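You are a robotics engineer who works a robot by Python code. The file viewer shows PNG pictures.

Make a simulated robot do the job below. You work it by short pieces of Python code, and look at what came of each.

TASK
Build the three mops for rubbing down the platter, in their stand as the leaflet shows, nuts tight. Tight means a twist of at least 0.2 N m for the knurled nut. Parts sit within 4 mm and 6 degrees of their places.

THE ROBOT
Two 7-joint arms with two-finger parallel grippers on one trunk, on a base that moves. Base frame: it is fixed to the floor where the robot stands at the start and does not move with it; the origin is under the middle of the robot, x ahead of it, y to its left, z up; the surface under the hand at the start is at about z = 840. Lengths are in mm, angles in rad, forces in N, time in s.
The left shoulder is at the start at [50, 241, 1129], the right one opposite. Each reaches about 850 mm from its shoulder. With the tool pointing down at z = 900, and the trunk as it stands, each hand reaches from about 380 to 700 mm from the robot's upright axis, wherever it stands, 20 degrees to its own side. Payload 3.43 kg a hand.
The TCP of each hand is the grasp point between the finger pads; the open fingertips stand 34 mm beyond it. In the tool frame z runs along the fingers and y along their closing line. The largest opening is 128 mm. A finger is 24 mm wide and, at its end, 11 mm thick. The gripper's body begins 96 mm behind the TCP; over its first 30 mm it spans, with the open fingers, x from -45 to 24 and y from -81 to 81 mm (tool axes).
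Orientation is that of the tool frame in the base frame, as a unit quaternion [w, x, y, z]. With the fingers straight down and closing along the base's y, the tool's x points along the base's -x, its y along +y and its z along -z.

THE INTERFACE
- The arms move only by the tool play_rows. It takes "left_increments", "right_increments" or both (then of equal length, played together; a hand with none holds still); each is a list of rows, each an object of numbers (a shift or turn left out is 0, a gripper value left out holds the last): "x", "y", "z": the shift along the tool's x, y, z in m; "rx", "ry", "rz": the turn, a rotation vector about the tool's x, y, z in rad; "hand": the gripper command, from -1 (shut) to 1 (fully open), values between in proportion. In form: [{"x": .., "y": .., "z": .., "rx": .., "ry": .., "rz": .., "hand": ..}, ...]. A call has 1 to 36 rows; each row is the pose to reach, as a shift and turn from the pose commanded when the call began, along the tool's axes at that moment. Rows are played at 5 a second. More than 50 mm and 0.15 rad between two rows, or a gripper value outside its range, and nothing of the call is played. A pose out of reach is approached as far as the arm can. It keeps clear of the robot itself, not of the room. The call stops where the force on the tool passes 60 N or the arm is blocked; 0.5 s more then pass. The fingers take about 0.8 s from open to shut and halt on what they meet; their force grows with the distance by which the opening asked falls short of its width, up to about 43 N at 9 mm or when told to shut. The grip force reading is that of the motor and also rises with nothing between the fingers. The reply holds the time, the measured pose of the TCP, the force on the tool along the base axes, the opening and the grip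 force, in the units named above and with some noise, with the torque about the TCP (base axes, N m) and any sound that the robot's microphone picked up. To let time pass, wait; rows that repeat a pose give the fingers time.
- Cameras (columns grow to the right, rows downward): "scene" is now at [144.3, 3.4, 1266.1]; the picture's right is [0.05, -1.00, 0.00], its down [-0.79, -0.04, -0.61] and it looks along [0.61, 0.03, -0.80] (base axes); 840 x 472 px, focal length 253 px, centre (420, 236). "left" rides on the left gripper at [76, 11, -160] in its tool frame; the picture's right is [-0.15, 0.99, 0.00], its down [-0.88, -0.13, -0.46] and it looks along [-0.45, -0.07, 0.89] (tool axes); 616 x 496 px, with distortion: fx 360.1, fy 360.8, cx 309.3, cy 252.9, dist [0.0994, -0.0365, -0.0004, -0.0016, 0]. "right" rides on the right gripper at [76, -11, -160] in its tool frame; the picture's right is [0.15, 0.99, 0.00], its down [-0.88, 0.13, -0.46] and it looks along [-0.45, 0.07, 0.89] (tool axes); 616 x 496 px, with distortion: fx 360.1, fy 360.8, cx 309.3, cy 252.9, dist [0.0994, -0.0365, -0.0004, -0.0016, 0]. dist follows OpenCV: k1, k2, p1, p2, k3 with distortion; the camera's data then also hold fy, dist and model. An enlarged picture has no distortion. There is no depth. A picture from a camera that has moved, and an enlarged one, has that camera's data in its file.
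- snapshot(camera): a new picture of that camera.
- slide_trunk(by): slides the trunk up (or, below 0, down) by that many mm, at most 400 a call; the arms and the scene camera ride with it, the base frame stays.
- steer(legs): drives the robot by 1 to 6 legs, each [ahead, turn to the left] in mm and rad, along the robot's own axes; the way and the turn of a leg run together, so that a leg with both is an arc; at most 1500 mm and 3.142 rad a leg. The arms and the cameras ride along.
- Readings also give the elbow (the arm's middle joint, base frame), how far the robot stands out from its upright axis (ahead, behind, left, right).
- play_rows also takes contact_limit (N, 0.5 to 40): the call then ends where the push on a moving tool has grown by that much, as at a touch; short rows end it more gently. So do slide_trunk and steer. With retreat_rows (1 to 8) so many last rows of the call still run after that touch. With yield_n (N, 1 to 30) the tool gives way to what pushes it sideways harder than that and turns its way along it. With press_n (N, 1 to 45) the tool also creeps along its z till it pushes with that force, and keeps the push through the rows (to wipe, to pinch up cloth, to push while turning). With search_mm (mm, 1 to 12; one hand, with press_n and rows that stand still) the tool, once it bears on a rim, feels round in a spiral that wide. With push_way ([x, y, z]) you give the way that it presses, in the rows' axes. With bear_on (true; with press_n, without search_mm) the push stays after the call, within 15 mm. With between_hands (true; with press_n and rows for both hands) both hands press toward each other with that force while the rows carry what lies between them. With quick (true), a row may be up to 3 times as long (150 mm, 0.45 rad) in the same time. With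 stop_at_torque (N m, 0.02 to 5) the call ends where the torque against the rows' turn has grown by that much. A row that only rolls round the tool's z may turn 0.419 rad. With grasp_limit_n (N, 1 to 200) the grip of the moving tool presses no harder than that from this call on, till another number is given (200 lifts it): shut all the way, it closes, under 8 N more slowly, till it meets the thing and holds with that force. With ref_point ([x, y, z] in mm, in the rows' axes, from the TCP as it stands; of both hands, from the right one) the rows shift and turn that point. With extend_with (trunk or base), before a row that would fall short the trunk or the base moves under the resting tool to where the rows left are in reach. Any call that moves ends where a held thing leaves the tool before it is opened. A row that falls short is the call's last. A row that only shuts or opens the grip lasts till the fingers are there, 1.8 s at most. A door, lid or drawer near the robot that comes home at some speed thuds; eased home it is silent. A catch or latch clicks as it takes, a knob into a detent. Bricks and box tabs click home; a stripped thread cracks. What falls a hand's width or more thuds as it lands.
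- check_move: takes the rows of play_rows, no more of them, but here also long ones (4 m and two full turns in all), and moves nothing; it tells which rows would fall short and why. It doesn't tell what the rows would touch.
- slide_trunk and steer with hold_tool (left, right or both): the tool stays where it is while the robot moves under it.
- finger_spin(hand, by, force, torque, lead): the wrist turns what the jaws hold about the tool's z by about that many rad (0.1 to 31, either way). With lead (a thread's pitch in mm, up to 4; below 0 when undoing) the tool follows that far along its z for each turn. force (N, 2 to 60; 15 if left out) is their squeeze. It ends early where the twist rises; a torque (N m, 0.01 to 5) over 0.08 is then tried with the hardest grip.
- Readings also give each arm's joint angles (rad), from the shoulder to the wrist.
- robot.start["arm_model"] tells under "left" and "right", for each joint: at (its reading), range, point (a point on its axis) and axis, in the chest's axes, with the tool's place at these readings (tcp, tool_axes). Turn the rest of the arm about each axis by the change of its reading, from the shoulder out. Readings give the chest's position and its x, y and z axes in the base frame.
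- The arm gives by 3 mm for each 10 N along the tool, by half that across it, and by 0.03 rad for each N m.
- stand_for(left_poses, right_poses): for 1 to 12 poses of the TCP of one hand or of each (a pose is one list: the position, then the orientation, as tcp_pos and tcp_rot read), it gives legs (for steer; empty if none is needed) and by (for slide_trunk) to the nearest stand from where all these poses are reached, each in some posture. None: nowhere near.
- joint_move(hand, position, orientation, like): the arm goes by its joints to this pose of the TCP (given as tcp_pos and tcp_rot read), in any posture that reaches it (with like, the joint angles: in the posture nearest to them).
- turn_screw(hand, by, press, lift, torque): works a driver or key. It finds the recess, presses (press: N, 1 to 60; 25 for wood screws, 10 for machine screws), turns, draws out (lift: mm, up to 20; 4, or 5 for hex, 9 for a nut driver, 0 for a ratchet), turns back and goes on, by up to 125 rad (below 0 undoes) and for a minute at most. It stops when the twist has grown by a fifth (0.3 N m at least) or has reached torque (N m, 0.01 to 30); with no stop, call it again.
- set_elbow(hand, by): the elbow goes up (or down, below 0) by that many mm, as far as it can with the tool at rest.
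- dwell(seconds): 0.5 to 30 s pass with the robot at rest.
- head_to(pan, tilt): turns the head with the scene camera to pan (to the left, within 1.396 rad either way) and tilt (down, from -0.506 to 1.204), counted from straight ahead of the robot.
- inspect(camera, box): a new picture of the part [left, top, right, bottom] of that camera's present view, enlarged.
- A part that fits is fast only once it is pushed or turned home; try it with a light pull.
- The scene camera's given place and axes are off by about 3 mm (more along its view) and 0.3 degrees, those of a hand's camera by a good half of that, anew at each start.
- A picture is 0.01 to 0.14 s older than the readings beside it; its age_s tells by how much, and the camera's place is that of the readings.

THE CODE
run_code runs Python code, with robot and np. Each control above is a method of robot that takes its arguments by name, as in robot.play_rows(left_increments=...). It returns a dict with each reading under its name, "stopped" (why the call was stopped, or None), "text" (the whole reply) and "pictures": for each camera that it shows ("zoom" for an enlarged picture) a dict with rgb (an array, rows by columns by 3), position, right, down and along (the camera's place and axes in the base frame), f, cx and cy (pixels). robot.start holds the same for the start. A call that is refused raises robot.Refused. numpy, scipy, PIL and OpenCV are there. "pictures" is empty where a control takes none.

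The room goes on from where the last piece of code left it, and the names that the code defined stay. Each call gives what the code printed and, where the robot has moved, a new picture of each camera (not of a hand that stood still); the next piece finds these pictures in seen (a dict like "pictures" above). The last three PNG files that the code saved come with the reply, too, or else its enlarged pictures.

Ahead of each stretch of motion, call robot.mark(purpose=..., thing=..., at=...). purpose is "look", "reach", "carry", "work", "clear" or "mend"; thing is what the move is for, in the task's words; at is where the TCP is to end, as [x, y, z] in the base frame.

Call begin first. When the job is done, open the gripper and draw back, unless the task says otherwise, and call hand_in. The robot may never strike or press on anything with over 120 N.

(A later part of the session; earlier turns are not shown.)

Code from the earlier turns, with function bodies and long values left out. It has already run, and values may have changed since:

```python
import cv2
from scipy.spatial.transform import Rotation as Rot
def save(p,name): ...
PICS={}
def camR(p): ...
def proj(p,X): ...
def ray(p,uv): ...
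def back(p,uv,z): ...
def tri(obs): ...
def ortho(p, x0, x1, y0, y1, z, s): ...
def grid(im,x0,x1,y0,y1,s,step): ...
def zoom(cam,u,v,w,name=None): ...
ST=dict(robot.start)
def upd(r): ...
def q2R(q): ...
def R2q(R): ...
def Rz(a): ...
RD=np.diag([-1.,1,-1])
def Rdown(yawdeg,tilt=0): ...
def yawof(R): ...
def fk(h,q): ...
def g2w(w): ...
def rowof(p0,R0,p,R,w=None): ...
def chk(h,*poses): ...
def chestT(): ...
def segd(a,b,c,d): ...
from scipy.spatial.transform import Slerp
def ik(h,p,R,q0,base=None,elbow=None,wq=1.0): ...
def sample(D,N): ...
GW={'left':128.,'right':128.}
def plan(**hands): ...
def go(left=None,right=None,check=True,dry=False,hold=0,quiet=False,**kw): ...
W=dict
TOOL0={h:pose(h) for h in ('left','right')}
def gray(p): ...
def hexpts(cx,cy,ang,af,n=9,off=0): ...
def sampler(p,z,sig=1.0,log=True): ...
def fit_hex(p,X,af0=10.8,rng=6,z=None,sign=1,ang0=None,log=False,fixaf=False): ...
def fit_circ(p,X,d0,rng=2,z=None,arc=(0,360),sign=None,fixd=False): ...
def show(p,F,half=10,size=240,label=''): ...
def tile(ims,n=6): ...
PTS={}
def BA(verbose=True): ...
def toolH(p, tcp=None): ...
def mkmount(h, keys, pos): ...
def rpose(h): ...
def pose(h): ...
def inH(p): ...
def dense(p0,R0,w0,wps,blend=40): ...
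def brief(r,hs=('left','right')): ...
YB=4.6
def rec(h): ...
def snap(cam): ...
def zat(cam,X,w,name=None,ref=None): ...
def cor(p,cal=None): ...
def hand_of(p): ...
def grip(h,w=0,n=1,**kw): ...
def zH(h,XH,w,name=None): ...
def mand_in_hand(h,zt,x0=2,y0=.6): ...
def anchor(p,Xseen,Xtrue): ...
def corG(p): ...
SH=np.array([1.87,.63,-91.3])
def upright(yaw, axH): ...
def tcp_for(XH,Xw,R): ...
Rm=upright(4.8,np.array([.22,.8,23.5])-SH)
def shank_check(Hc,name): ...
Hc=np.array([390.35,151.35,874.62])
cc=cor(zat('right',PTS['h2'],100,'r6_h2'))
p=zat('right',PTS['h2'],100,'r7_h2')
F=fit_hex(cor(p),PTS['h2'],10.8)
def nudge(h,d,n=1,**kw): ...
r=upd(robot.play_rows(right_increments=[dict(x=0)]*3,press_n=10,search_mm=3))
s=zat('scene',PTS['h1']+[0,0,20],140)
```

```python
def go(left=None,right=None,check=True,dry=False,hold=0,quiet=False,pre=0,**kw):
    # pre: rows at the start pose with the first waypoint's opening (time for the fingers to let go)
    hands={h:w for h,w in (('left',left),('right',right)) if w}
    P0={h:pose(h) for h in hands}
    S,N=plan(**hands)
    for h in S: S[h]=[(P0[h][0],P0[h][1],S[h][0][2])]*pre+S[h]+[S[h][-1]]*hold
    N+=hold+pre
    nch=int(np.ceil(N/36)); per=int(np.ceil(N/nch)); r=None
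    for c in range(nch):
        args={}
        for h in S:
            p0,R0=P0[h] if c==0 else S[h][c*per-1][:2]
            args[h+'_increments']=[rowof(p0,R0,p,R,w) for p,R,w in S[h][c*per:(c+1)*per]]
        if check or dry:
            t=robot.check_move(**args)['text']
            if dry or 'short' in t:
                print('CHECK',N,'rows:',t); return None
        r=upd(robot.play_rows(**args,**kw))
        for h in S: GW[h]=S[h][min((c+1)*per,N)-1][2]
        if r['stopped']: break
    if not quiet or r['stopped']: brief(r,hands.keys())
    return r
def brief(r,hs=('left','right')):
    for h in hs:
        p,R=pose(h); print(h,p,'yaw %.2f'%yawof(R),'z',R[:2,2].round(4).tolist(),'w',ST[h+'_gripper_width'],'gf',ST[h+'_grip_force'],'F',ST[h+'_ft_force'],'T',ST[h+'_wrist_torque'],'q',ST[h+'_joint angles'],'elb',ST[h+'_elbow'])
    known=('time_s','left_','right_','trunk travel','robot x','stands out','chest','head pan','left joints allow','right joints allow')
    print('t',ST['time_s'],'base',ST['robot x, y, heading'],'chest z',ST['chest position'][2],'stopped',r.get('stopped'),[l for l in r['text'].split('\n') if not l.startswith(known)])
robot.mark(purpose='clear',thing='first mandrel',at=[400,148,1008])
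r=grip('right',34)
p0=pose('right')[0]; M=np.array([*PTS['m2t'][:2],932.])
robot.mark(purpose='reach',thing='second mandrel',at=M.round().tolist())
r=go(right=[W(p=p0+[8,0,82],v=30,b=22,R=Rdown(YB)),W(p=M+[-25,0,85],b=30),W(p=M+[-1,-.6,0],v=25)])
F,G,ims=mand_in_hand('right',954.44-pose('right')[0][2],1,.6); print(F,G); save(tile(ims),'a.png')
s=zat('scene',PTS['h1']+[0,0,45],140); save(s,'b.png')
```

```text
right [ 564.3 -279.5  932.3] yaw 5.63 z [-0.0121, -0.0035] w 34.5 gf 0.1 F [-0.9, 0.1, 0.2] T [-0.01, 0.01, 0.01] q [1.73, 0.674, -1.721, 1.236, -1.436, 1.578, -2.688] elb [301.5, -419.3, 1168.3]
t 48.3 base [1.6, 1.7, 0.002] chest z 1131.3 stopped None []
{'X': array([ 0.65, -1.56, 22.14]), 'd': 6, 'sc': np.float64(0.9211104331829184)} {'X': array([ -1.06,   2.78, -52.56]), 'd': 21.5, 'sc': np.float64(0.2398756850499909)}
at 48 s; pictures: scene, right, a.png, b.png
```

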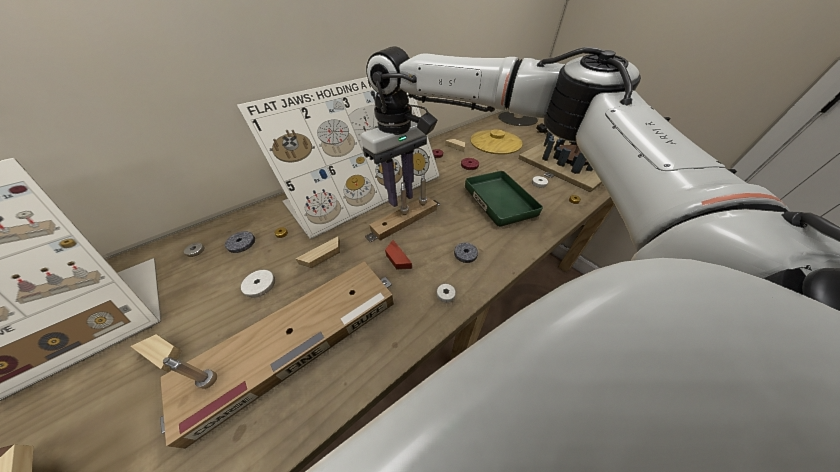

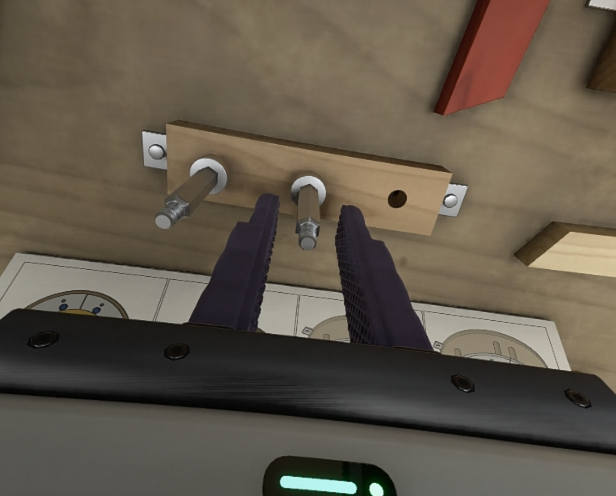

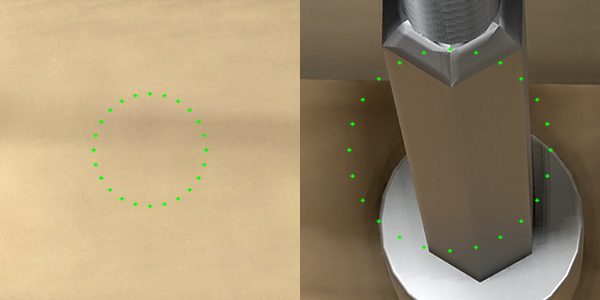

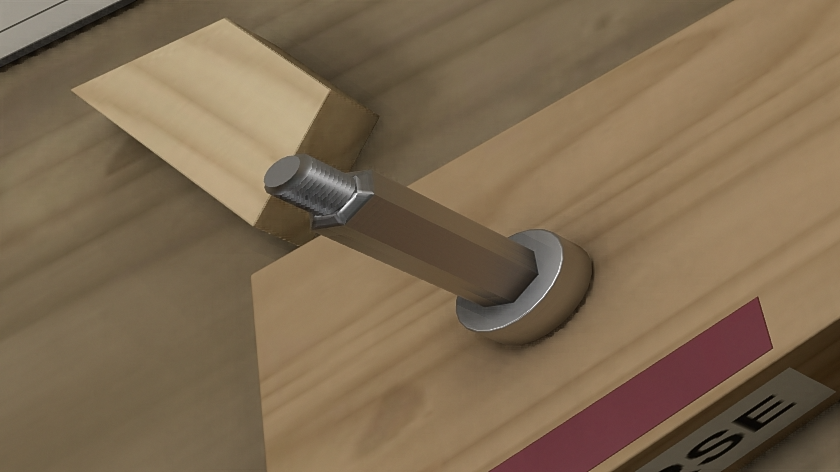

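```python
def mand_tip(cam,X,rng=4):
    c=cor(zat(cam,X,100)); F=fit_circ(c,X,6,sign=None,fixd=True,rng=rng); return F,show(c,F,8,300)
F,im=mand_tip('right',PTS['m2t']); print(F)
Ft3,im3=mand_tip('right',PTS['m3t']); print(Ft3)
assert F['sc']>2.5
r=go(right=[W(p=[F['X'][0]-.8,F['X'][1]-.6,932],R=Rdown(YB),v=12)])
r=grip('right',0); brief(r,['right'])
zt=954.44-pose('right')[0][2]
F0,G0,ims=mand_in_hand('right',zt,1,.6); print(zt,F0,G0); save(tile([im,im3]+ims),'a.png')
```

```text
{'X': array([ 554.11, -281.32,  954.44]), 'd': 6, 'sc': np.float64(5.02004289708358)}
{'X': array([ 558.79, -340.52,  954.43]), 'd': 6, 'sc': np.float64(6.809070383001257)}
right [ 553.1 -283.3  931.8] yaw 4.58 z [0.0044, -0.0042] w 34.5 gf 0.1 F [0.5, 0.4, -0.6] T [0.02, -0.03, 0.02] q [1.737, 0.73, -1.721, 1.33, -1.449, 1.562, -2.63] elb [289.9, -433.1, 1167.5]
t 49.1 base [1.6, 1.7, 0.002] chest z 1131.3 stopped None []
right [ 553.2 -283.3  931.9] yaw 4.57 z [0.004, -0.0041] w 10.3 gf 42.6 F [0.8, 0.1, 0.5] T [0.03, 0.0, -0.01] q [1.737, 0.728, -1.719, 1.328, -1.449, 1.562, -2.632] elb [289.9, -433.1, 1167.5]
t 49.9 base [1.6, 1.7, 0.002] chest z 1131.3 stopped None []
22.540000000000077 {'X': array([ 1.91,  0.71, 22.54]), 'd': 6, 'sc': np.float64(5.568169745177425)} {'X': array([  2.67,   0.81, -52.16]), 'd': 21.5, 'sc': np.float64(6.768777858794328)}
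at 50 s; pictures: scene, right, a.png
```

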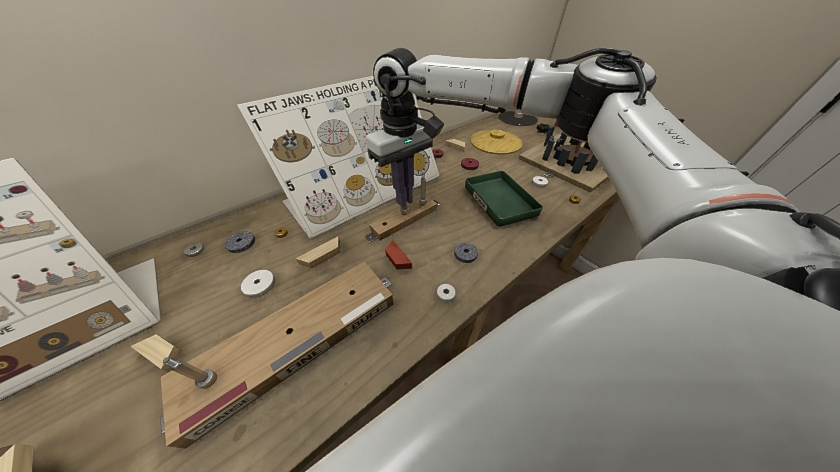

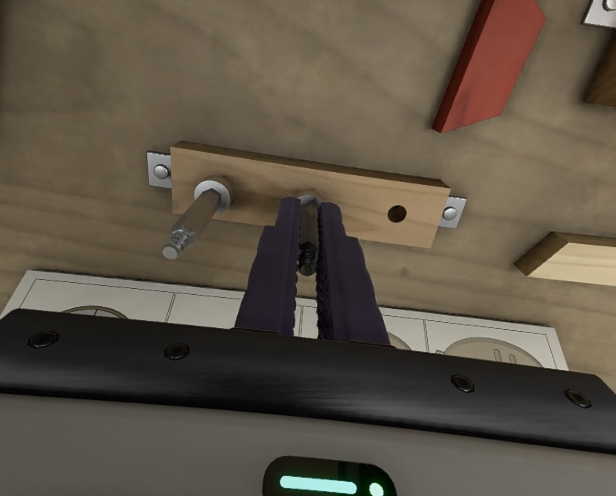

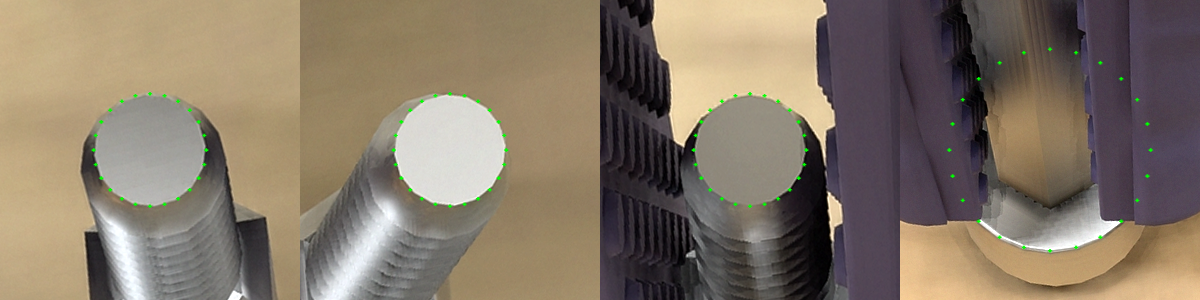

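```python
def shank_of(F0,G0):
    a,b=F0['X'],G0['X']; s=b+(b-a)*40.1/74.7; s[1]=.66; return s,a-s
SH,ax=shank_of(F0,G0); Rm=upright(4.7,ax); print(SH)
H=PTS['h2']; p0=pose('right')[0]
robot.mark(purpose='carry',thing='second mandrel into the FINE hole of the stand',at=[398,36,938])
r=go(right=[W(p=p0+[0,0,68],v=22,b=30),W(p=tcp_for(SH,H+[4,0,22],Rm),R=Rm)],hold=1)
p=zat('right',H,100,'r8_h2'); c=cor(p); Fh=fit_hex(c,H,10.8,rng=4); print(Fh)
F1,G1,i2=mand_in_hand('right',zt,2,.7); print(F1)
save(tile(i2+[show(c,Fh,10,300)]),'a.png')
```

```text
[  3.08   0.66 -92.26]
right [401.2  34.6 989.4] yaw 4.50 z [-0.0041, -0.0014] w 10.3 gf 43.0 F [-0.1, -0.8, -1.5] T [-0.01, -0.03, -0.01] q [1.859, 0.122, -1.602, 1.573, -1.279, 1.576, -1.773] elb [346.3, -258.9, 1214.3]
t 53.1 base [1.6, 1.7, 0.002] chest z 1131.0 stopped None []
{'X': array([398.75,  35.59, 874.62]), 'ang': np.float64(5.047778962107756), 'af': np.float64(10.808508850776978), 'sc': np.float64(4.731039140757624)}
{'X': array([ 1.94,  0.75, 22.54]), 'd': 6, 'sc': np.float64(7.0510936778232765)}
at 53 s; pictures: scene, right, a.png
```

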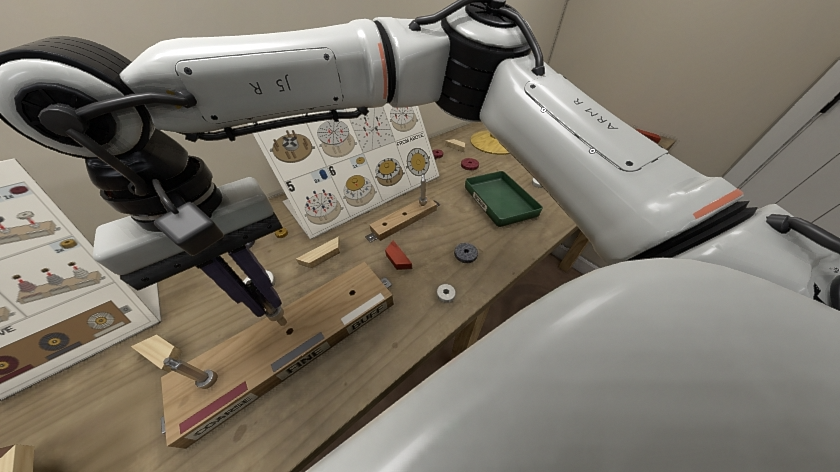

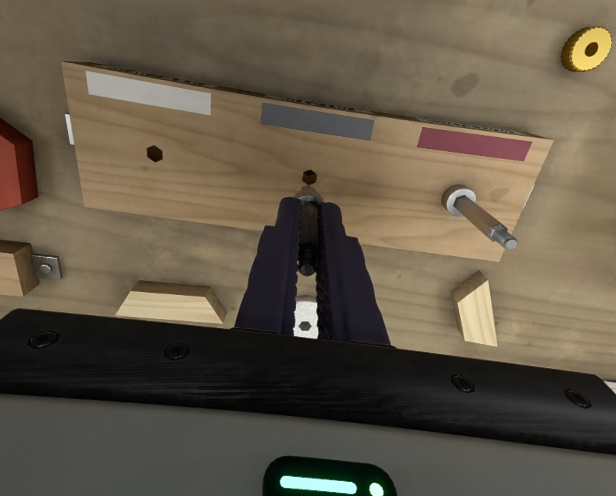

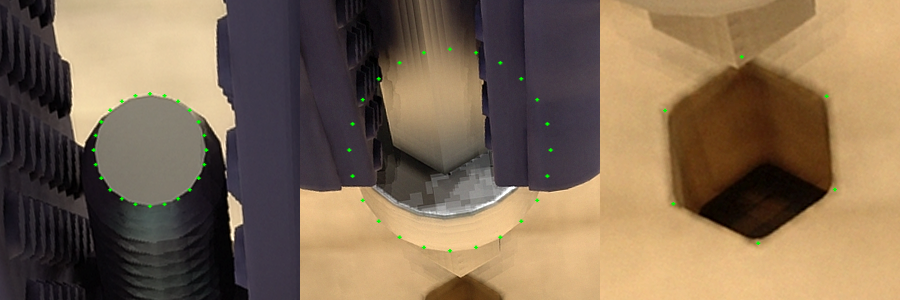

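```python
def insert_mandrel(Hc):
    t,R=pose('right')
    r=go(right=[W(p=tcp_for(SH,Hc+[0,0,4],R),v=5,b=3),W(p=tcp_for(SH,Hc+[0,0,-30],R),v=4)],contact_limit=5)
    t,R=pose('right'); d=Hc[2]-(t+(R@RD)@SH)[2]; print('depth',d); return d
Hc=Fh['X'].copy()
d=insert_mandrel(Hc)
shank_check(Hc,'r9')
```

```text
right [396.4  35.2 940.9] yaw 4.44 z [-0.0059, -0.0004] w 10.3 gf 43.1 F [0.1, 0.3, -0.1] T [0.04, 0.01, -0.01] q [1.796, 0.126, -1.674, 1.628, -1.346, 1.487, -1.738] elb [353.4, -258.8, 1194.5]
t 56.5 base [1.6, 1.7, 0.002] chest z 1130.8 stopped stopped in row 13 (right hand): the force on the tool changed by as much as was asked; the commanded pose now lies on the row's line, as far along as the tool got ["stopped in row 13 (right hand): the force on the tool changed by as much as was asked; the commanded pose now lies on the row's line, as far along as the tool got"]
depth 25.993864252291928
shank end by readings [398.88  36.06 848.62] hole [398.75  35.59 874.62]
at 56 s; pictures: scene, right, a.png
```

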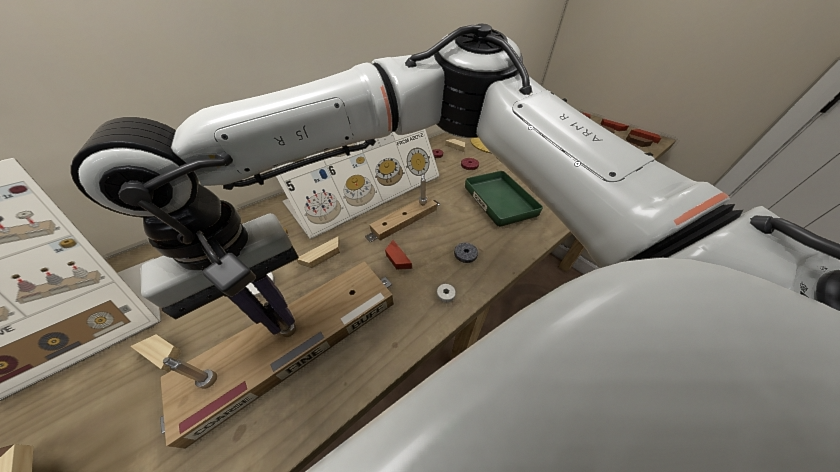

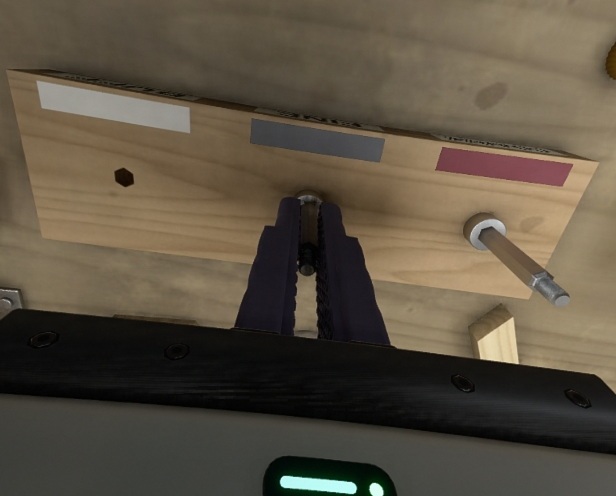

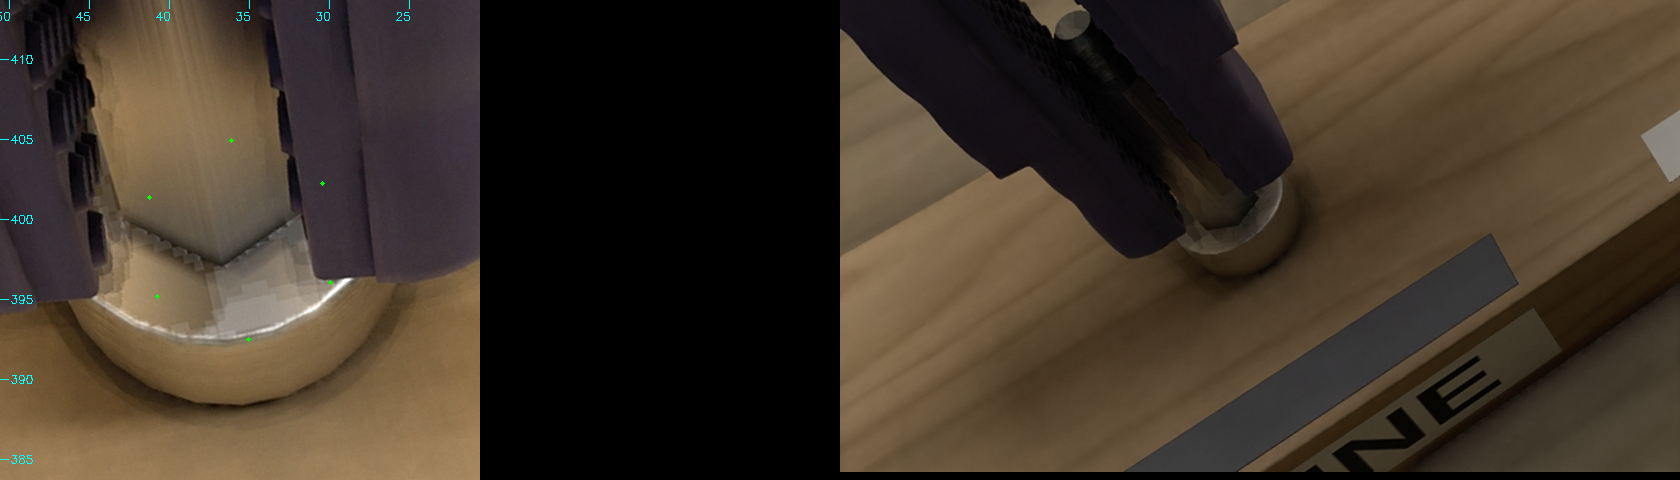

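```python
robot.mark(purpose='clear',thing='second mandrel',at=[404,35,1015])
r=grip('right',34)
p0=pose('right')[0]; M=np.array([558.8,-340.5,932.])
robot.mark(purpose='reach',thing='third mandrel',at=M.round().tolist())
r=go(right=[W(p=p0+[8,0,80],v=30,b=22,R=Rdown(YB)),W(p=M+[-3,0,75],b=30)])
F,im=mand_tip('right',PTS['m3t'],6); print(F)
ims=[im]
for n in ['h1','h2']:
    G,im=mand_tip('scene',PTS[n]+[0,0,87],6); print(n,G['X']-PTS[n],G['sc']); ims.append(im)
save(tile(ims),'a.png')
if F['sc']>3:
    r=go(right=[W(p=[F['X'][0]-.8,F['X'][1]-.6,932],R=Rdown(YB),v=22)])
    F0,G0,ims=mand_in_hand('right',954.44-pose('right')[0][2],1,.6); print(F0,G0)
```

```text
right [ 556.7 -339.1 1002.7] yaw 5.21 z [-0.0056, 0.0038] w 34.0 gf 0.0 F [0.4, 0.4, -0.6] T [0.02, 0.03, -0.01] q [1.822, 0.766, -1.642, 1.18, -1.435, 1.74, -2.81] elb [282.3, -441.1, 1187.2]
t 60.3 base [1.6, 1.7, 0.002] chest z 1131.3 stopped None []
{'X': array([ 559.39, -341.9 ,  954.43]), 'd': 6, 'sc': np.float64(3.5951546596993693)}
h1 [-0.44 -0.07 87.  ] 5.392684154604772
h2 [-0.48 -0.29 87.  ] 5.011746384838266
right [ 561.1 -342.7  932.2] yaw 3.97 z [0.0008, -0.0039] w 34.0 gf 0.1 F [0.2, -0.4, -0.2] T [0.02, 0.01, -0.01] q [1.716, 0.792, -1.698, 1.227, -1.471, 1.585, -2.782] elb [282.4, -449.1, 1162.0]
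t 61.7 base [1.6, 1.7, 0.002] chest z 1131.9 stopped None []
{'X': array([-1.33,  1.15, 22.24]), 'd': 6, 'sc': np.float64(4.0517752336570245)} {'X': array([ -0.2 ,   1.48, -52.46]), 'd': 21.5, 'sc': np.float64(8.790873297929346)}
at 62 s; pictures: scene, right, a.png
```

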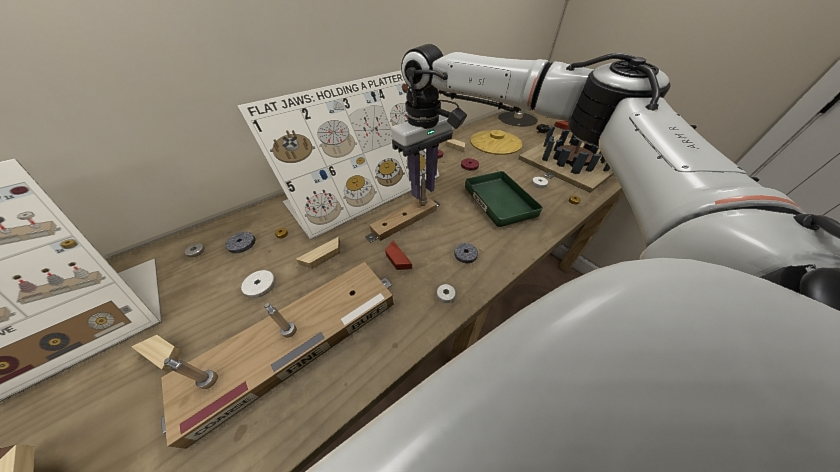

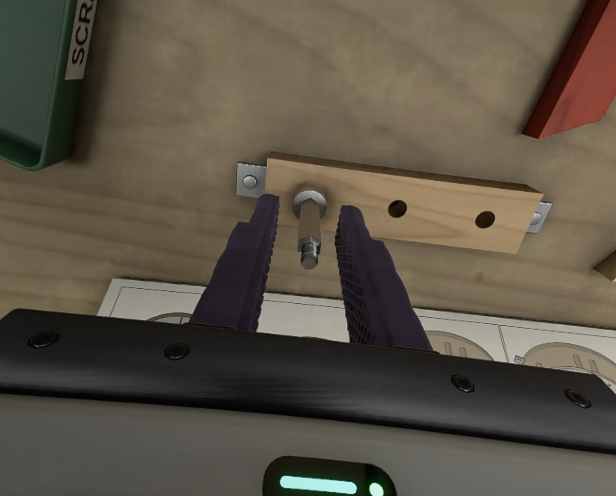

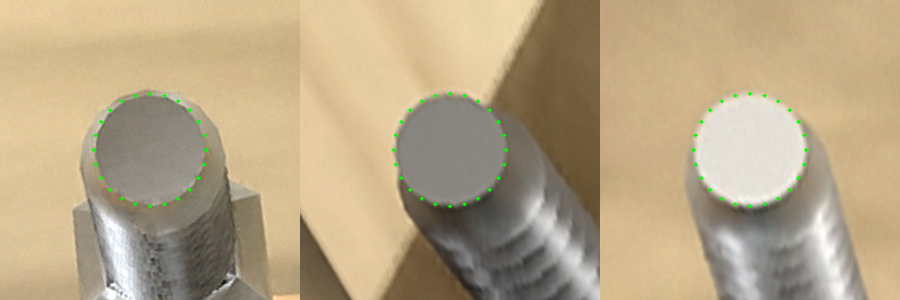

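```python
CMD={'left':None,'right':None}
def base_pose(h):
    t,R=pose(h)
    if CMD[h] is None: return t,R
    c,Rc=CMD[h]
    if np.linalg.norm(c-t)>12: return t,R
    return (t+c)/2, Slerp([0,1],Rot.from_matrix([R,Rc]))(.5).as_matrix()
def go(left=None,right=None,check=True,dry=False,hold=0,quiet=False,pre=0,**kw):
    hands={h:w for h,w in (('left',left),('right',right)) if w}
    P0={h:base_pose(h) for h in hands}
    Ds={h:dense(*P0[h],GW[h],w) for h,w in hands.items()}
    N=max(max(int(np.ceil(D['T'][-1])),1) for D in Ds.values())
    S={h:sample(D,N) for h,D in Ds.items()}
    for h in S: S[h]=[(P0[h][0],P0[h][1],S[h][0][2])]*pre+S[h]+[S[h][-1]]*hold
    N+=hold+pre
    nch=int(np.ceil(N/36)); per=int(np.ceil(N/nch)); r=None
    for c in range(nch):
        args={}
        for h in S:
            p0,R0=P0[h] if c==0 else S[h][c*per-1][:2]
            args[h+'_increments']=[rowof(p0,R0,p,R,w) for p,R,w in S[h][c*per:(c+1)*per]]
        if check or dry:
            t=robot.check_move(**args)['text']
            if dry or 'short' in t:
                print('CHECK',N,'rows:',t); return None
        r=upd(robot.play_rows(**args,**kw))
        for h in S:
            e=S[h][min((c+1)*per,N)-1]; GW[h]=e[2]; CMD[h]=None if (r['stopped'] or 'press_n' in kw or 'yield_n' in kw) else (e[0],e[1])
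        if r['stopped']: break
    if not quiet or r['stopped']:
        brief(r,hands.keys())
        for h in S:
            if CMD[h]: t,R=pose(h); print('  err',t-CMD[h][0],(Rot.from_matrix(R@CMD[h][1].T).as_rotvec()*1000).round(1))
    return r
r=grip('right',0); brief(r,['right'])
zt=954.44-pose('right')[0][2]
F0,G0,ims=mand_in_hand('right',zt,-1,.6); print(zt,F0,G0)
SH,ax=shank_of(F0,G0); Rm=upright(4.7,ax); print(SH)
assert 9<ST['right_gripper_width']<11.5 and F0['sc']>3 and G0['sc']>3
H=PTS['h3']; p0=pose('right')[0]
robot.mark(purpose='carry',thing='third mandrel into the BUFF hole of the stand',at=[409,-79,939])
r=go(right=[W(p=p0+[0,0,68],v=22,b=30),W(p=tcp_for(SH,H+[4,0,22],Rm),R=Rm)],hold=1)
p=zat('right',H,100,'r10_h3'); c=cor(p); Fh=fit_hex(c,H,10.8,rng=4); print(Fh)
F1,G1,i2=mand_in_hand('right',zt,-1,.7); print(F1)
save(tile(ims+i2+[show(c,Fh,10,300)]),'a.png')
```

```text
right [ 560.6 -343.2  932.9] yaw 3.97 z [0.0011, -0.0032] w 9.9 gf 42.7 F [0.1, -0.1, -0.6] T [0.06, 0.01, 0.0] q [1.717, 0.792, -1.696, 1.227, -1.471, 1.585, -2.782] elb [282.4, -449.1, 1162.0]
t 62.9 base [1.6, 1.7, 0.002] chest z 1131.9 stopped None []
21.540000000000077 {'X': array([-1.2 ,  0.69, 21.54]), 'd': 6, 'sc': np.float64(5.089057497410006)} {'X': array([ -0.14,   0.83, -53.16]), 'd': 21.5, 'sc': np.float64(8.770703198064808)}
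[  0.43   0.66 -93.26]
right [414.  -79.2 991.3] yaw 4.85 z [-0.0124, -0.0035] w 9.9 gf 42.9 F [-0.7, -0.1, -1.4] T [-0.01, 0.01, -0.03] q [1.854, 0.471, -1.6, 1.791, -1.293, 1.618, -1.904] elb [322.5, -362.0, 1209.5]
t 65.9 base [1.6, 1.7, 0.002] chest z 1131.9 stopped None []
  err [-1.25 -0.86  1.4 ] [-2.6 -1.7  2.6]
{'X': array([408.78, -77.9 , 874.65]), 'ang': np.float64(4.9888428506070355), 'af': np.float64(10.732057697813755), 'sc': np.float64(5.1419194434548965)}
{'X': array([-1.15,  0.72, 21.54]), 'd': 6, 'sc': np.float64(6.318213226369284)}
at 66 s; pictures: scene, right, a.png
```

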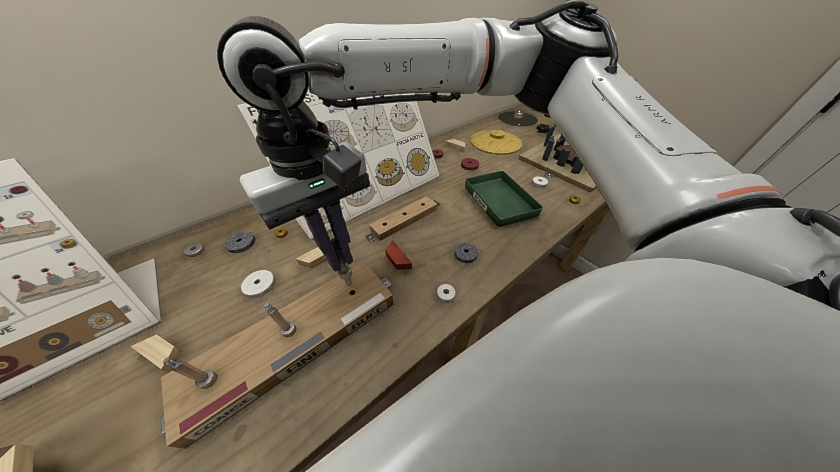

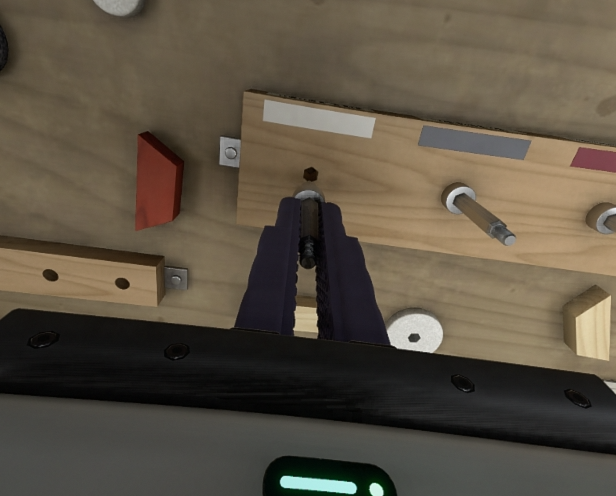

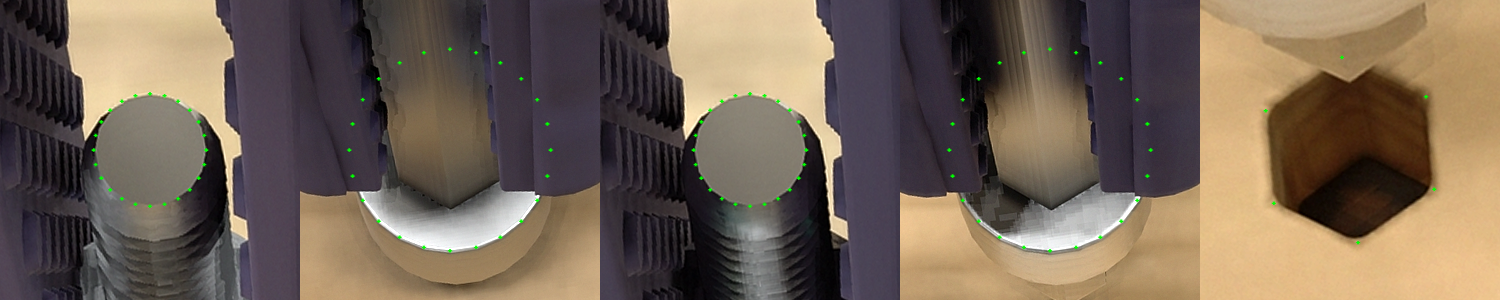

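```python
CMD['right']=None
Hc=Fh['X'].copy()
d=insert_mandrel(Hc)
shank_check(Hc,'r11')
```

```text
right [409.7 -77.8 942. ] yaw 4.86 z [-0.0103, -0.0019] w 9.9 gf 42.6 F [0.6, -0.2, 0.1] T [-0.04, 0.01, 0.0] q [1.777, 0.476, -1.667, 1.845, -1.384, 1.525, -1.873] elb [327.1, -366.3, 1186.1]
t 69.2 base [1.6, 1.7, 0.002] chest z 1133.1 stopped stopped in row 13 (right hand): the force on the tool changed by as much as was asked; the commanded pose now lies on the row's line, as far along as the tool got ["stopped in row 13 (right hand): the force on the tool changed by as much as was asked; the commanded pose now lies on the row's line, as far along as the tool got"]
depth 25.90618354034484
shank end by readings [409.11 -77.29 848.74] hole [408.78 -77.9  874.65]
at 69 s; pictures: scene, right, a.png
```

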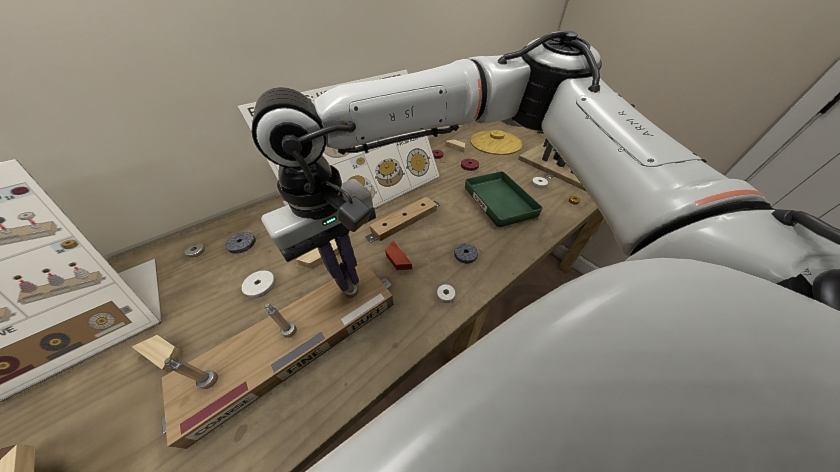

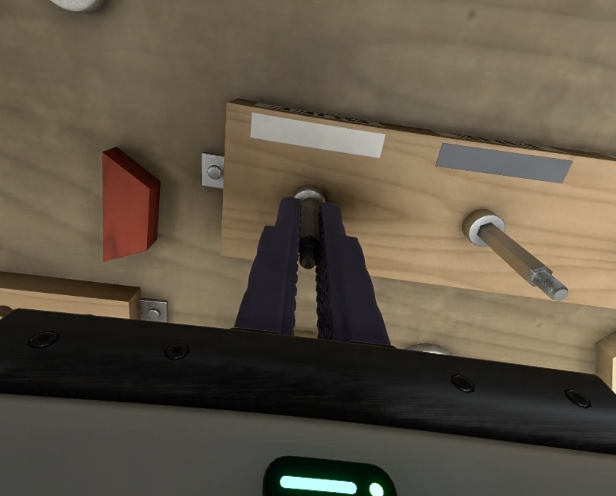

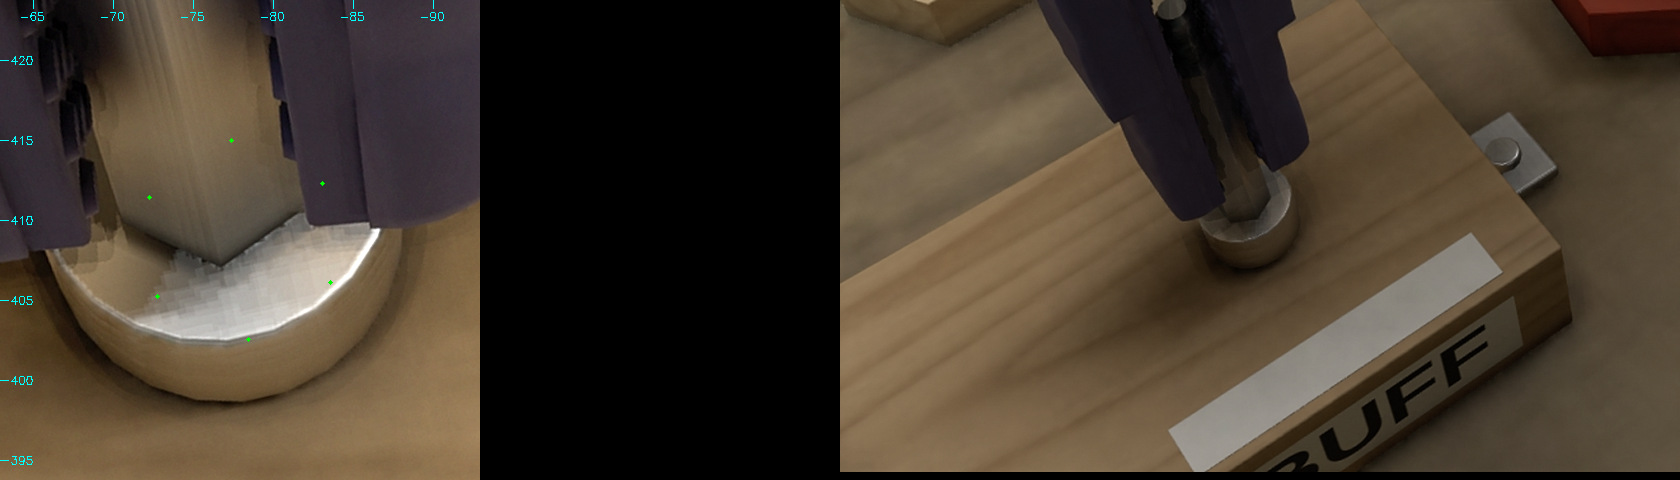

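```python
ZD=851.7
def disc_from(p,X,rng=14,z=ZD,ds=(30,66)):
    c=cor(p); F=fit_hex(c,[X[0],X[1],z],12,rng=rng,log=True); S=sampler(c,z,1.2,False)
    # far half of the rim is a true silhouette of the top face
    v=F['X'][:2]-c['position'][:2]; a0=np.arctan2(v[1],v[0]); a=a0+np.linspace(-1.4,1.4,80)
    D=np.arange(ds[0],ds[1],.25); sc=[]
    for d in D:
        g=S(F['X'][0]+(d/2+.5)*np.cos(a),F['X'][1]+(d/2+.5)*np.sin(a))-S(F['X'][0]+(d/2-.5)*np.cos(a),F['X'][1]+(d/2-.5)*np.sin(a)); sc.append(abs(g.mean()))
    F['D']=D[int(np.argmax(sc))]; return F,show(c,F,36,240)
PICS['sR3_a']['cam']=PICS['sR3_b']['cam']='scene'
for k in PICS:
    if k.startswith('s'): PICS[k]['cam']='scene'
src=dict(Wa=('sR_Wa',None),Wb=('sR_Wb',None),Ga=('sL2_Ga',None),Gb=('sR_Gb',None),Gd=('sL2_Gd',None),w1=('sL2_w1',None),
 Wc=('sL2_b',(425,131)),Gc=('sL2_b',(485,227)),Rd=('sL2_c',(295,119)),Ra=('sR3_a',(163,276)),Rb=('sR3_a',(361,338)),Wd=('sR3_a',(784,444)),Rc=('sR3_b',(303,70)))
PARTS={};ims=[]
for n,(k,uv) in src.items():
    z=ZD if n[0]!='w' else 848.7
    X=PTS[n] if uv is None else back(cor(PICS[k]),uv,z)
    F,im=disc_from(PICS[k],X,rng=4,z=z,ds=(28,66)); cv2.putText(im,n,(3,14),0,.5,(255,255,0),1); ims.append(im); PARTS[n]=F; print(n,F['X'],'ang %.0f af %.1f D %.1f'%(F['ang'],F['af'],F['D']))
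save(tile(ims,5),'a.png')
print('Na',back(cor(PICS['sL2']),(415,328),852),'Nb',back(cor(PICS['sRz3']),(621,66),852),'Nc',back(cor(PICS['sRz1']),(523,330),852))
```

```text
Wa [558.76  68.55 851.7 ] ang -18 af 11.7 D 58.0
Wb [ 325.19 -232.26  851.7 ] ang 15 af 11.4 D 34.2
Ga [706.73  81.28 851.7 ] ang -11 af 11.3 D 58.2
Gb [ 381.91 -334.44  851.7 ] ang -15 af 11.2 D 50.8
Gd [252.77 579.92 851.7 ] ang 23 af 11.1 D 65.8
w1 [741.88 173.04 848.7 ] ang 4 af 11.6 D 34.8
Wc [596.37 986.51 851.7 ] ang 24 af 10.4 D 49.8
Gc [546.88 842.48 851.7 ] ang -12 af 10.6 D 42.5
Rd [230.45 883.78 851.7 ] ang -18 af 10.9 D 33.5
Ra [ 782.31 -553.91  851.7 ] ang -28 af 11.0 D 41.0
Rb [ 665.02 -601.44  851.7 ] ang -10 af 10.9 D 57.8
Wd [ 466.84 -703.79  851.7 ] ang 14 af 11.2 D 41.8
Rc [  782.68 -1188.07   851.7 ] ang -6 af 11.2 D 49.2
Na [278.53 211.42 852.  ] Nb [684.09  -6.07 852.  ] Nc [ 356.88 -710.52  852.  ]
at 69 s; pictures: a.png
```

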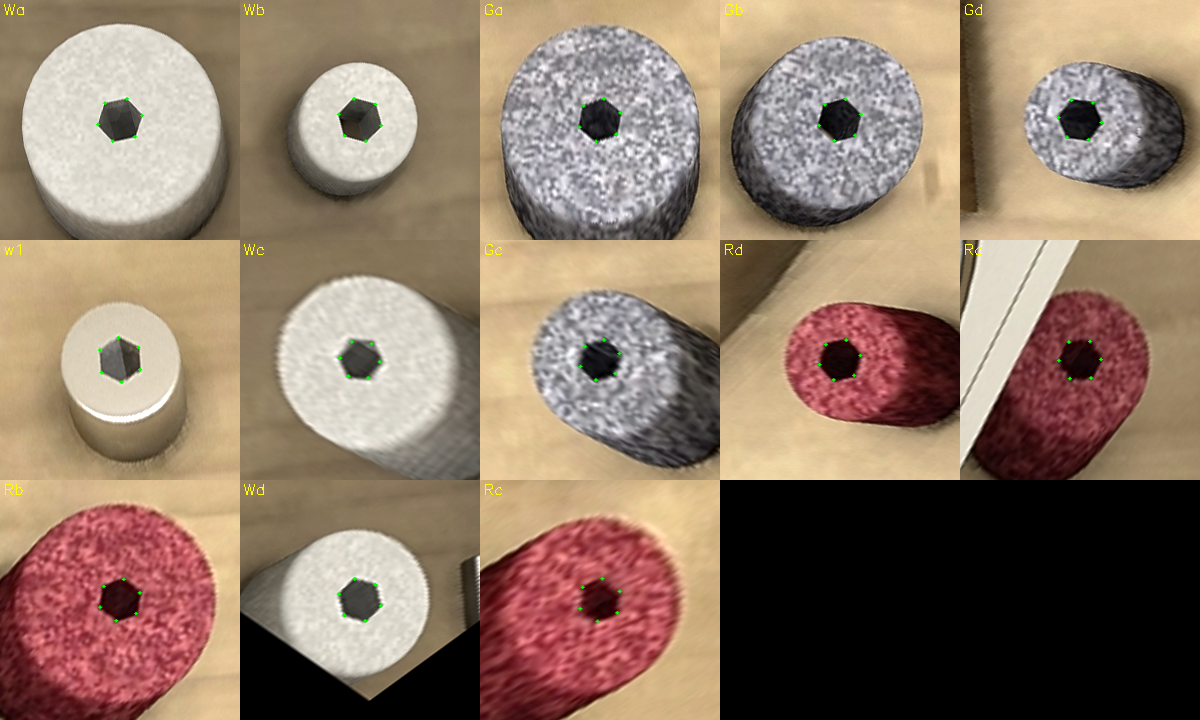

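```python
robot.mark(purpose='clear',thing='third mandrel',at=[330,-270,1070])
r=grip('right',34)
p0=pose('right')[0]
r=go(right=[W(p=p0+[-4,0,85],v=30,b=25,R=Rdown(YB)),W(p=[325,-270,1070],R=Rdown(-25),w=62)])
PICS['r12']=snap('right'); PICS['sR5']=snap('scene')
for n in ['h1','h2','h3']:
    G,im=mand_tip('scene',PTS[n]+[0,0,87],6); print(n,G['X']-PTS[n],G['sc'])
a=zoom('scene',520,290,200,'sR5_leg'); a['cam']='scene'; save(a,'a.png')
print(ST['stands out'])
```

```text
right [ 325.8 -269.2 1068.5] yaw -24.91 z [-0.0012, 0.006] w 62.0 gf 0.0 F [-0.8, 0.6, 0.3] T [0.02, -0.02, 0.01] q [2.075, 1.141, -1.511, 2.149, -1.093, 1.871, -1.616] elb [180.3, -516.1, 1203.6]
t 72.4 base [1.6, 1.7, 0.002] chest z 1133.9 stopped None []
  err [ 0.8  0.8 -1.5] [6.  1.2 1.5]
h1 [-0.35 -0.06 87.  ] 5.430297287254002
h2 [-0.41 -0.25 87.  ] 5.066189615332026
h3 [-0.26  0.11 87.  ] 4.846162268517602
[470.0, 280.0, 564.0, 577.0]
at 72 s; pictures: scene, right, a.png
```

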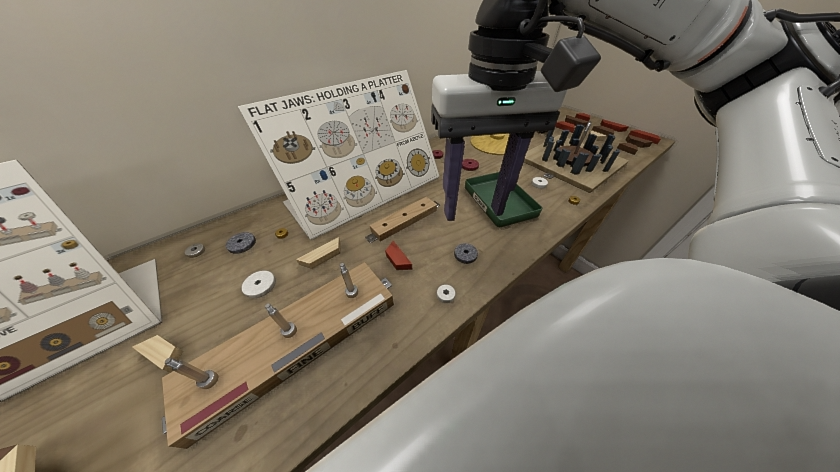

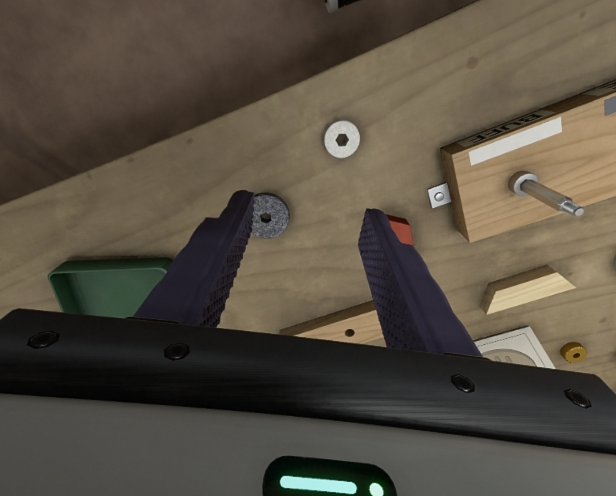

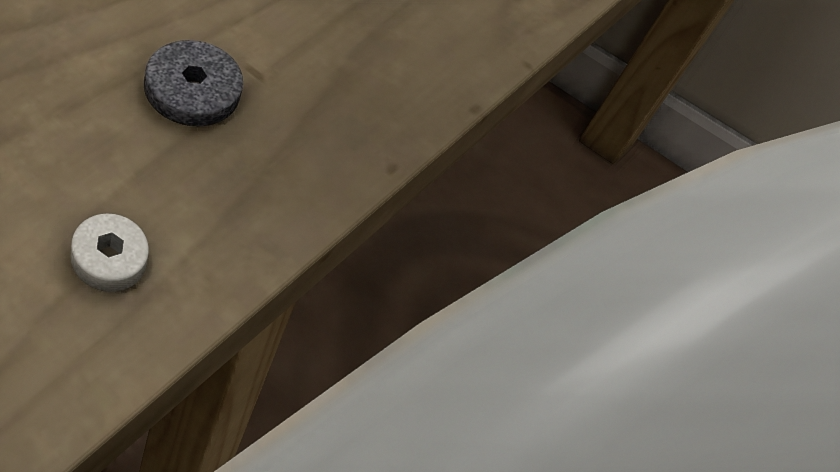

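```python
c=cor(PICS['sR5_leg']); cs0=cor(PICS['s0'])
CB,SB=np.cos(np.radians(YB)),np.sin(np.radians(YB))
def uv_(P): return np.array([P[0]*CB+P[1]*SB,-P[0]*SB+P[1]*CB])
def xy_(u,v): return np.array([u*CB-v*SB,u*SB+v*CB])
print('far leg foot',[uv_(back(c,q,0)) for q in [(582,141),(612,162)]],'skirting',[uv_(back(c,q,0)) for q in [(552,82),(690,172)]])
print('near leg foot',[uv_(back(cs0,q,0)) for q in [(503,372),(508,384)]], [uv_(back(cor(PICS['sR3']),q,0)) for q in [(452,352),(462,356)]])
print('edge',[uv_(back(c,q,841)) for q in [(65,472),(625,0)]])
# near leg's front edge in two views
print('near leg dir',[uv_(back(c,(294,305),z)) for z in (0,300,600,750)])
cl=cor(PICS['sL2_c']); print('left leg',[ (z,uv_(back(cl,(225,472),z)).round(),uv_(back(cl,(385,472),z)).round()) for z in (0,200,400,600)])
print('left leg s0',[(z,uv_(back(cs0,(275,362),z)).round()) for z in (0,200,400,600)])
for k in('l0','r0'): PICS[k]['tcp']=TOOL0['left' if k=='l0' else 'right']
for k,pts in (('l0',[(215,45),(270,42),(350,22),(408,18)]),('r0',[(378,42),(440,45),(500,55),(575,60)])): print(k,[back(cor(PICS[k]),q,60).round() for q in pts])
a=np.hstack([cv2.resize(PICS['l0']['rgb'][:90,180:440],None,fx=3,fy=3,interpolation=cv2.INTER_CUBIC),cv2.resize(PICS['r0']['rgb'][:90,356:616],None,fx=3,fy=3,interpolation=cv2.INTER_CUBIC)])
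b=cv2.resize(PICS['s0']['rgb'][320:420,100:840],None,fx=2,fy=2,interpolation=cv2.INTER_CUBIC)
save(tile([a,np.clip(b*1.8,0,255).astype(np.uint8)],1),'a.png')
q=np.array([1.57,0,-1.57,.035,-1.57,1.57,-1.5]); t,R,pts,_=fk('left',q); print(np.linalg.norm(pts[5]-pts[1]),pts)
q[3]=.3; t,R,pts,_=fk('left',q); print(np.linalg.norm(pts[5]-pts[1]))
q[3]=.6; t,R,pts,_=fk('left',q); print(np.linalg.norm(pts[5]-pts[1]))
q[3]=2.5; t,R,pts,_=fk('left',q); print(np.linalg.norm(pts[5]-pts[1]))
```

```text
far leg foot [array([  339.6 , -1333.83]), array([  291.1 , -1332.52])] skirting [array([  431.56, -1403.92]), array([  210.16, -1403.95])]
near leg foot [array([ 330.22, -378.13]), array([ 283.17, -389.11])] [array([ 388.59, -454.15]), array([ 344.84, -478.69])]
edge [array([ 243.4 , -175.71]), array([ 240.96, -607.66])]
near leg dir [array([ 433.4 , -789.44]), array([ 362.23, -617.06]), array([ 291.05, -444.69]), array([ 255.47, -358.5 ])]
left leg [(0, array([ 252., 1807.]), array([ 367., 1662.])), (200, array([ 233., 1532.]), array([ 330., 1409.])), (400, array([ 214., 1257.]), array([ 293., 1157.])), (600, array([195., 982.]), array([256., 904.]))]
left leg s0 [(0, array([405., 656.])), (200, array([364., 552.])), (400, array([322., 447.])), (600, array([280., 343.]))]
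l0 [array([ 149., -268.,   60.]), array([ 162., -113.,   60.]), array([149., 114.,  60.]), array([165., 271.,  60.])]
r0 [array([ 168., -126.,   60.]), array([153.,  49.,  60.]), array([156., 223.,  60.]), array([143., 434.,  60.])]
610.6172178735865 [[ 50.   176.8    0.  ]
 [ 50.   241.2    0.  ]
 [143.   241.16  -0.05]
 [360.01 221.15  -0.22]
 [456.62 237.74  -0.33]
 [660.52 230.57  -0.41]
 [660.57 230.51 -55.41]]
609.138002644035
594.588881779314
230.48958843640258
at 72 s; pictures: a.png
```

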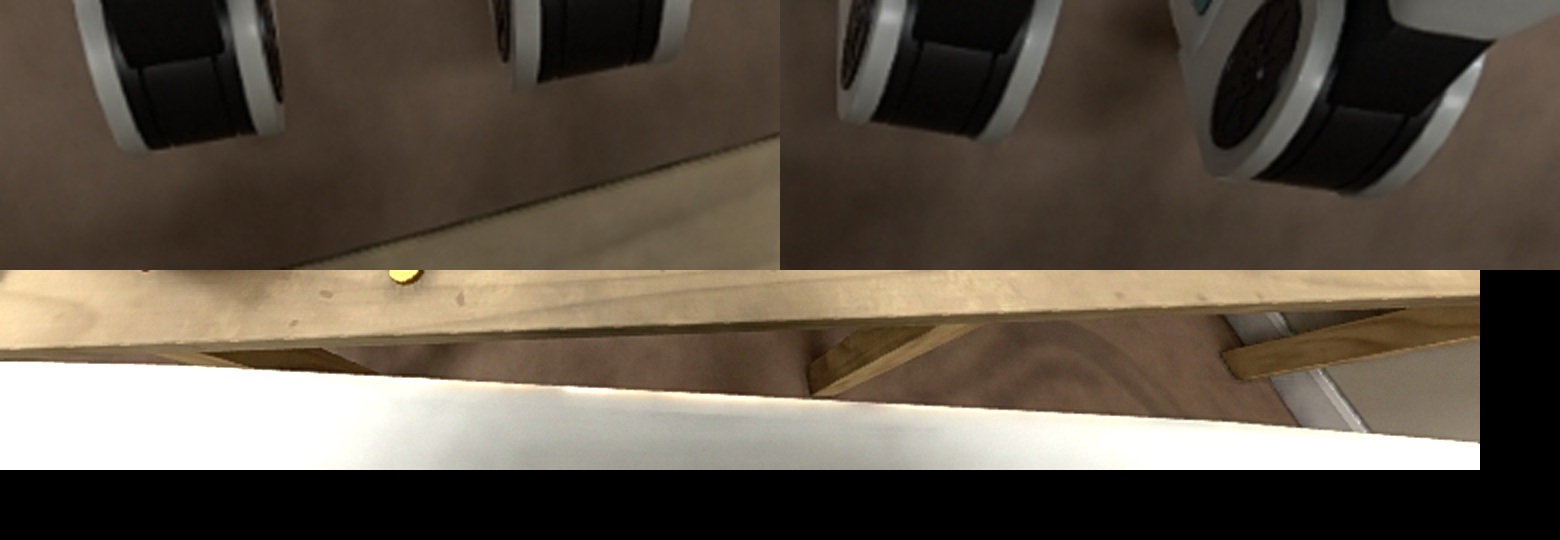

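```python
robot.mark(purpose='look',thing='room between my body and the bench edge before driving',at=[310,-200,1060])
r=go(right=[W(p=[310,-200,1060],R=Rdown(-90))])
PICS['r13']=snap('right')
```

```text
right [ 310.3 -202.7 1059.5] yaw -90.14 z [-0.0037, -0.0033] w 62.0 gf 0.1 F [0.6, 0.4, 0.8] T [0.01, -0.01, 0.0] q [2.196, 0.946, -1.644, 2.21, -1.014, 1.702, -0.281] elb [211.9, -483.4, 1243.9]
t 74.9 base [1.6, 1.7, 0.002] chest z 1131.2 stopped None []
  err [ 0.3 -2.7 -0.5] [-3.3  3.7 -2.4]
at 75 s; pictures: scene, right
```

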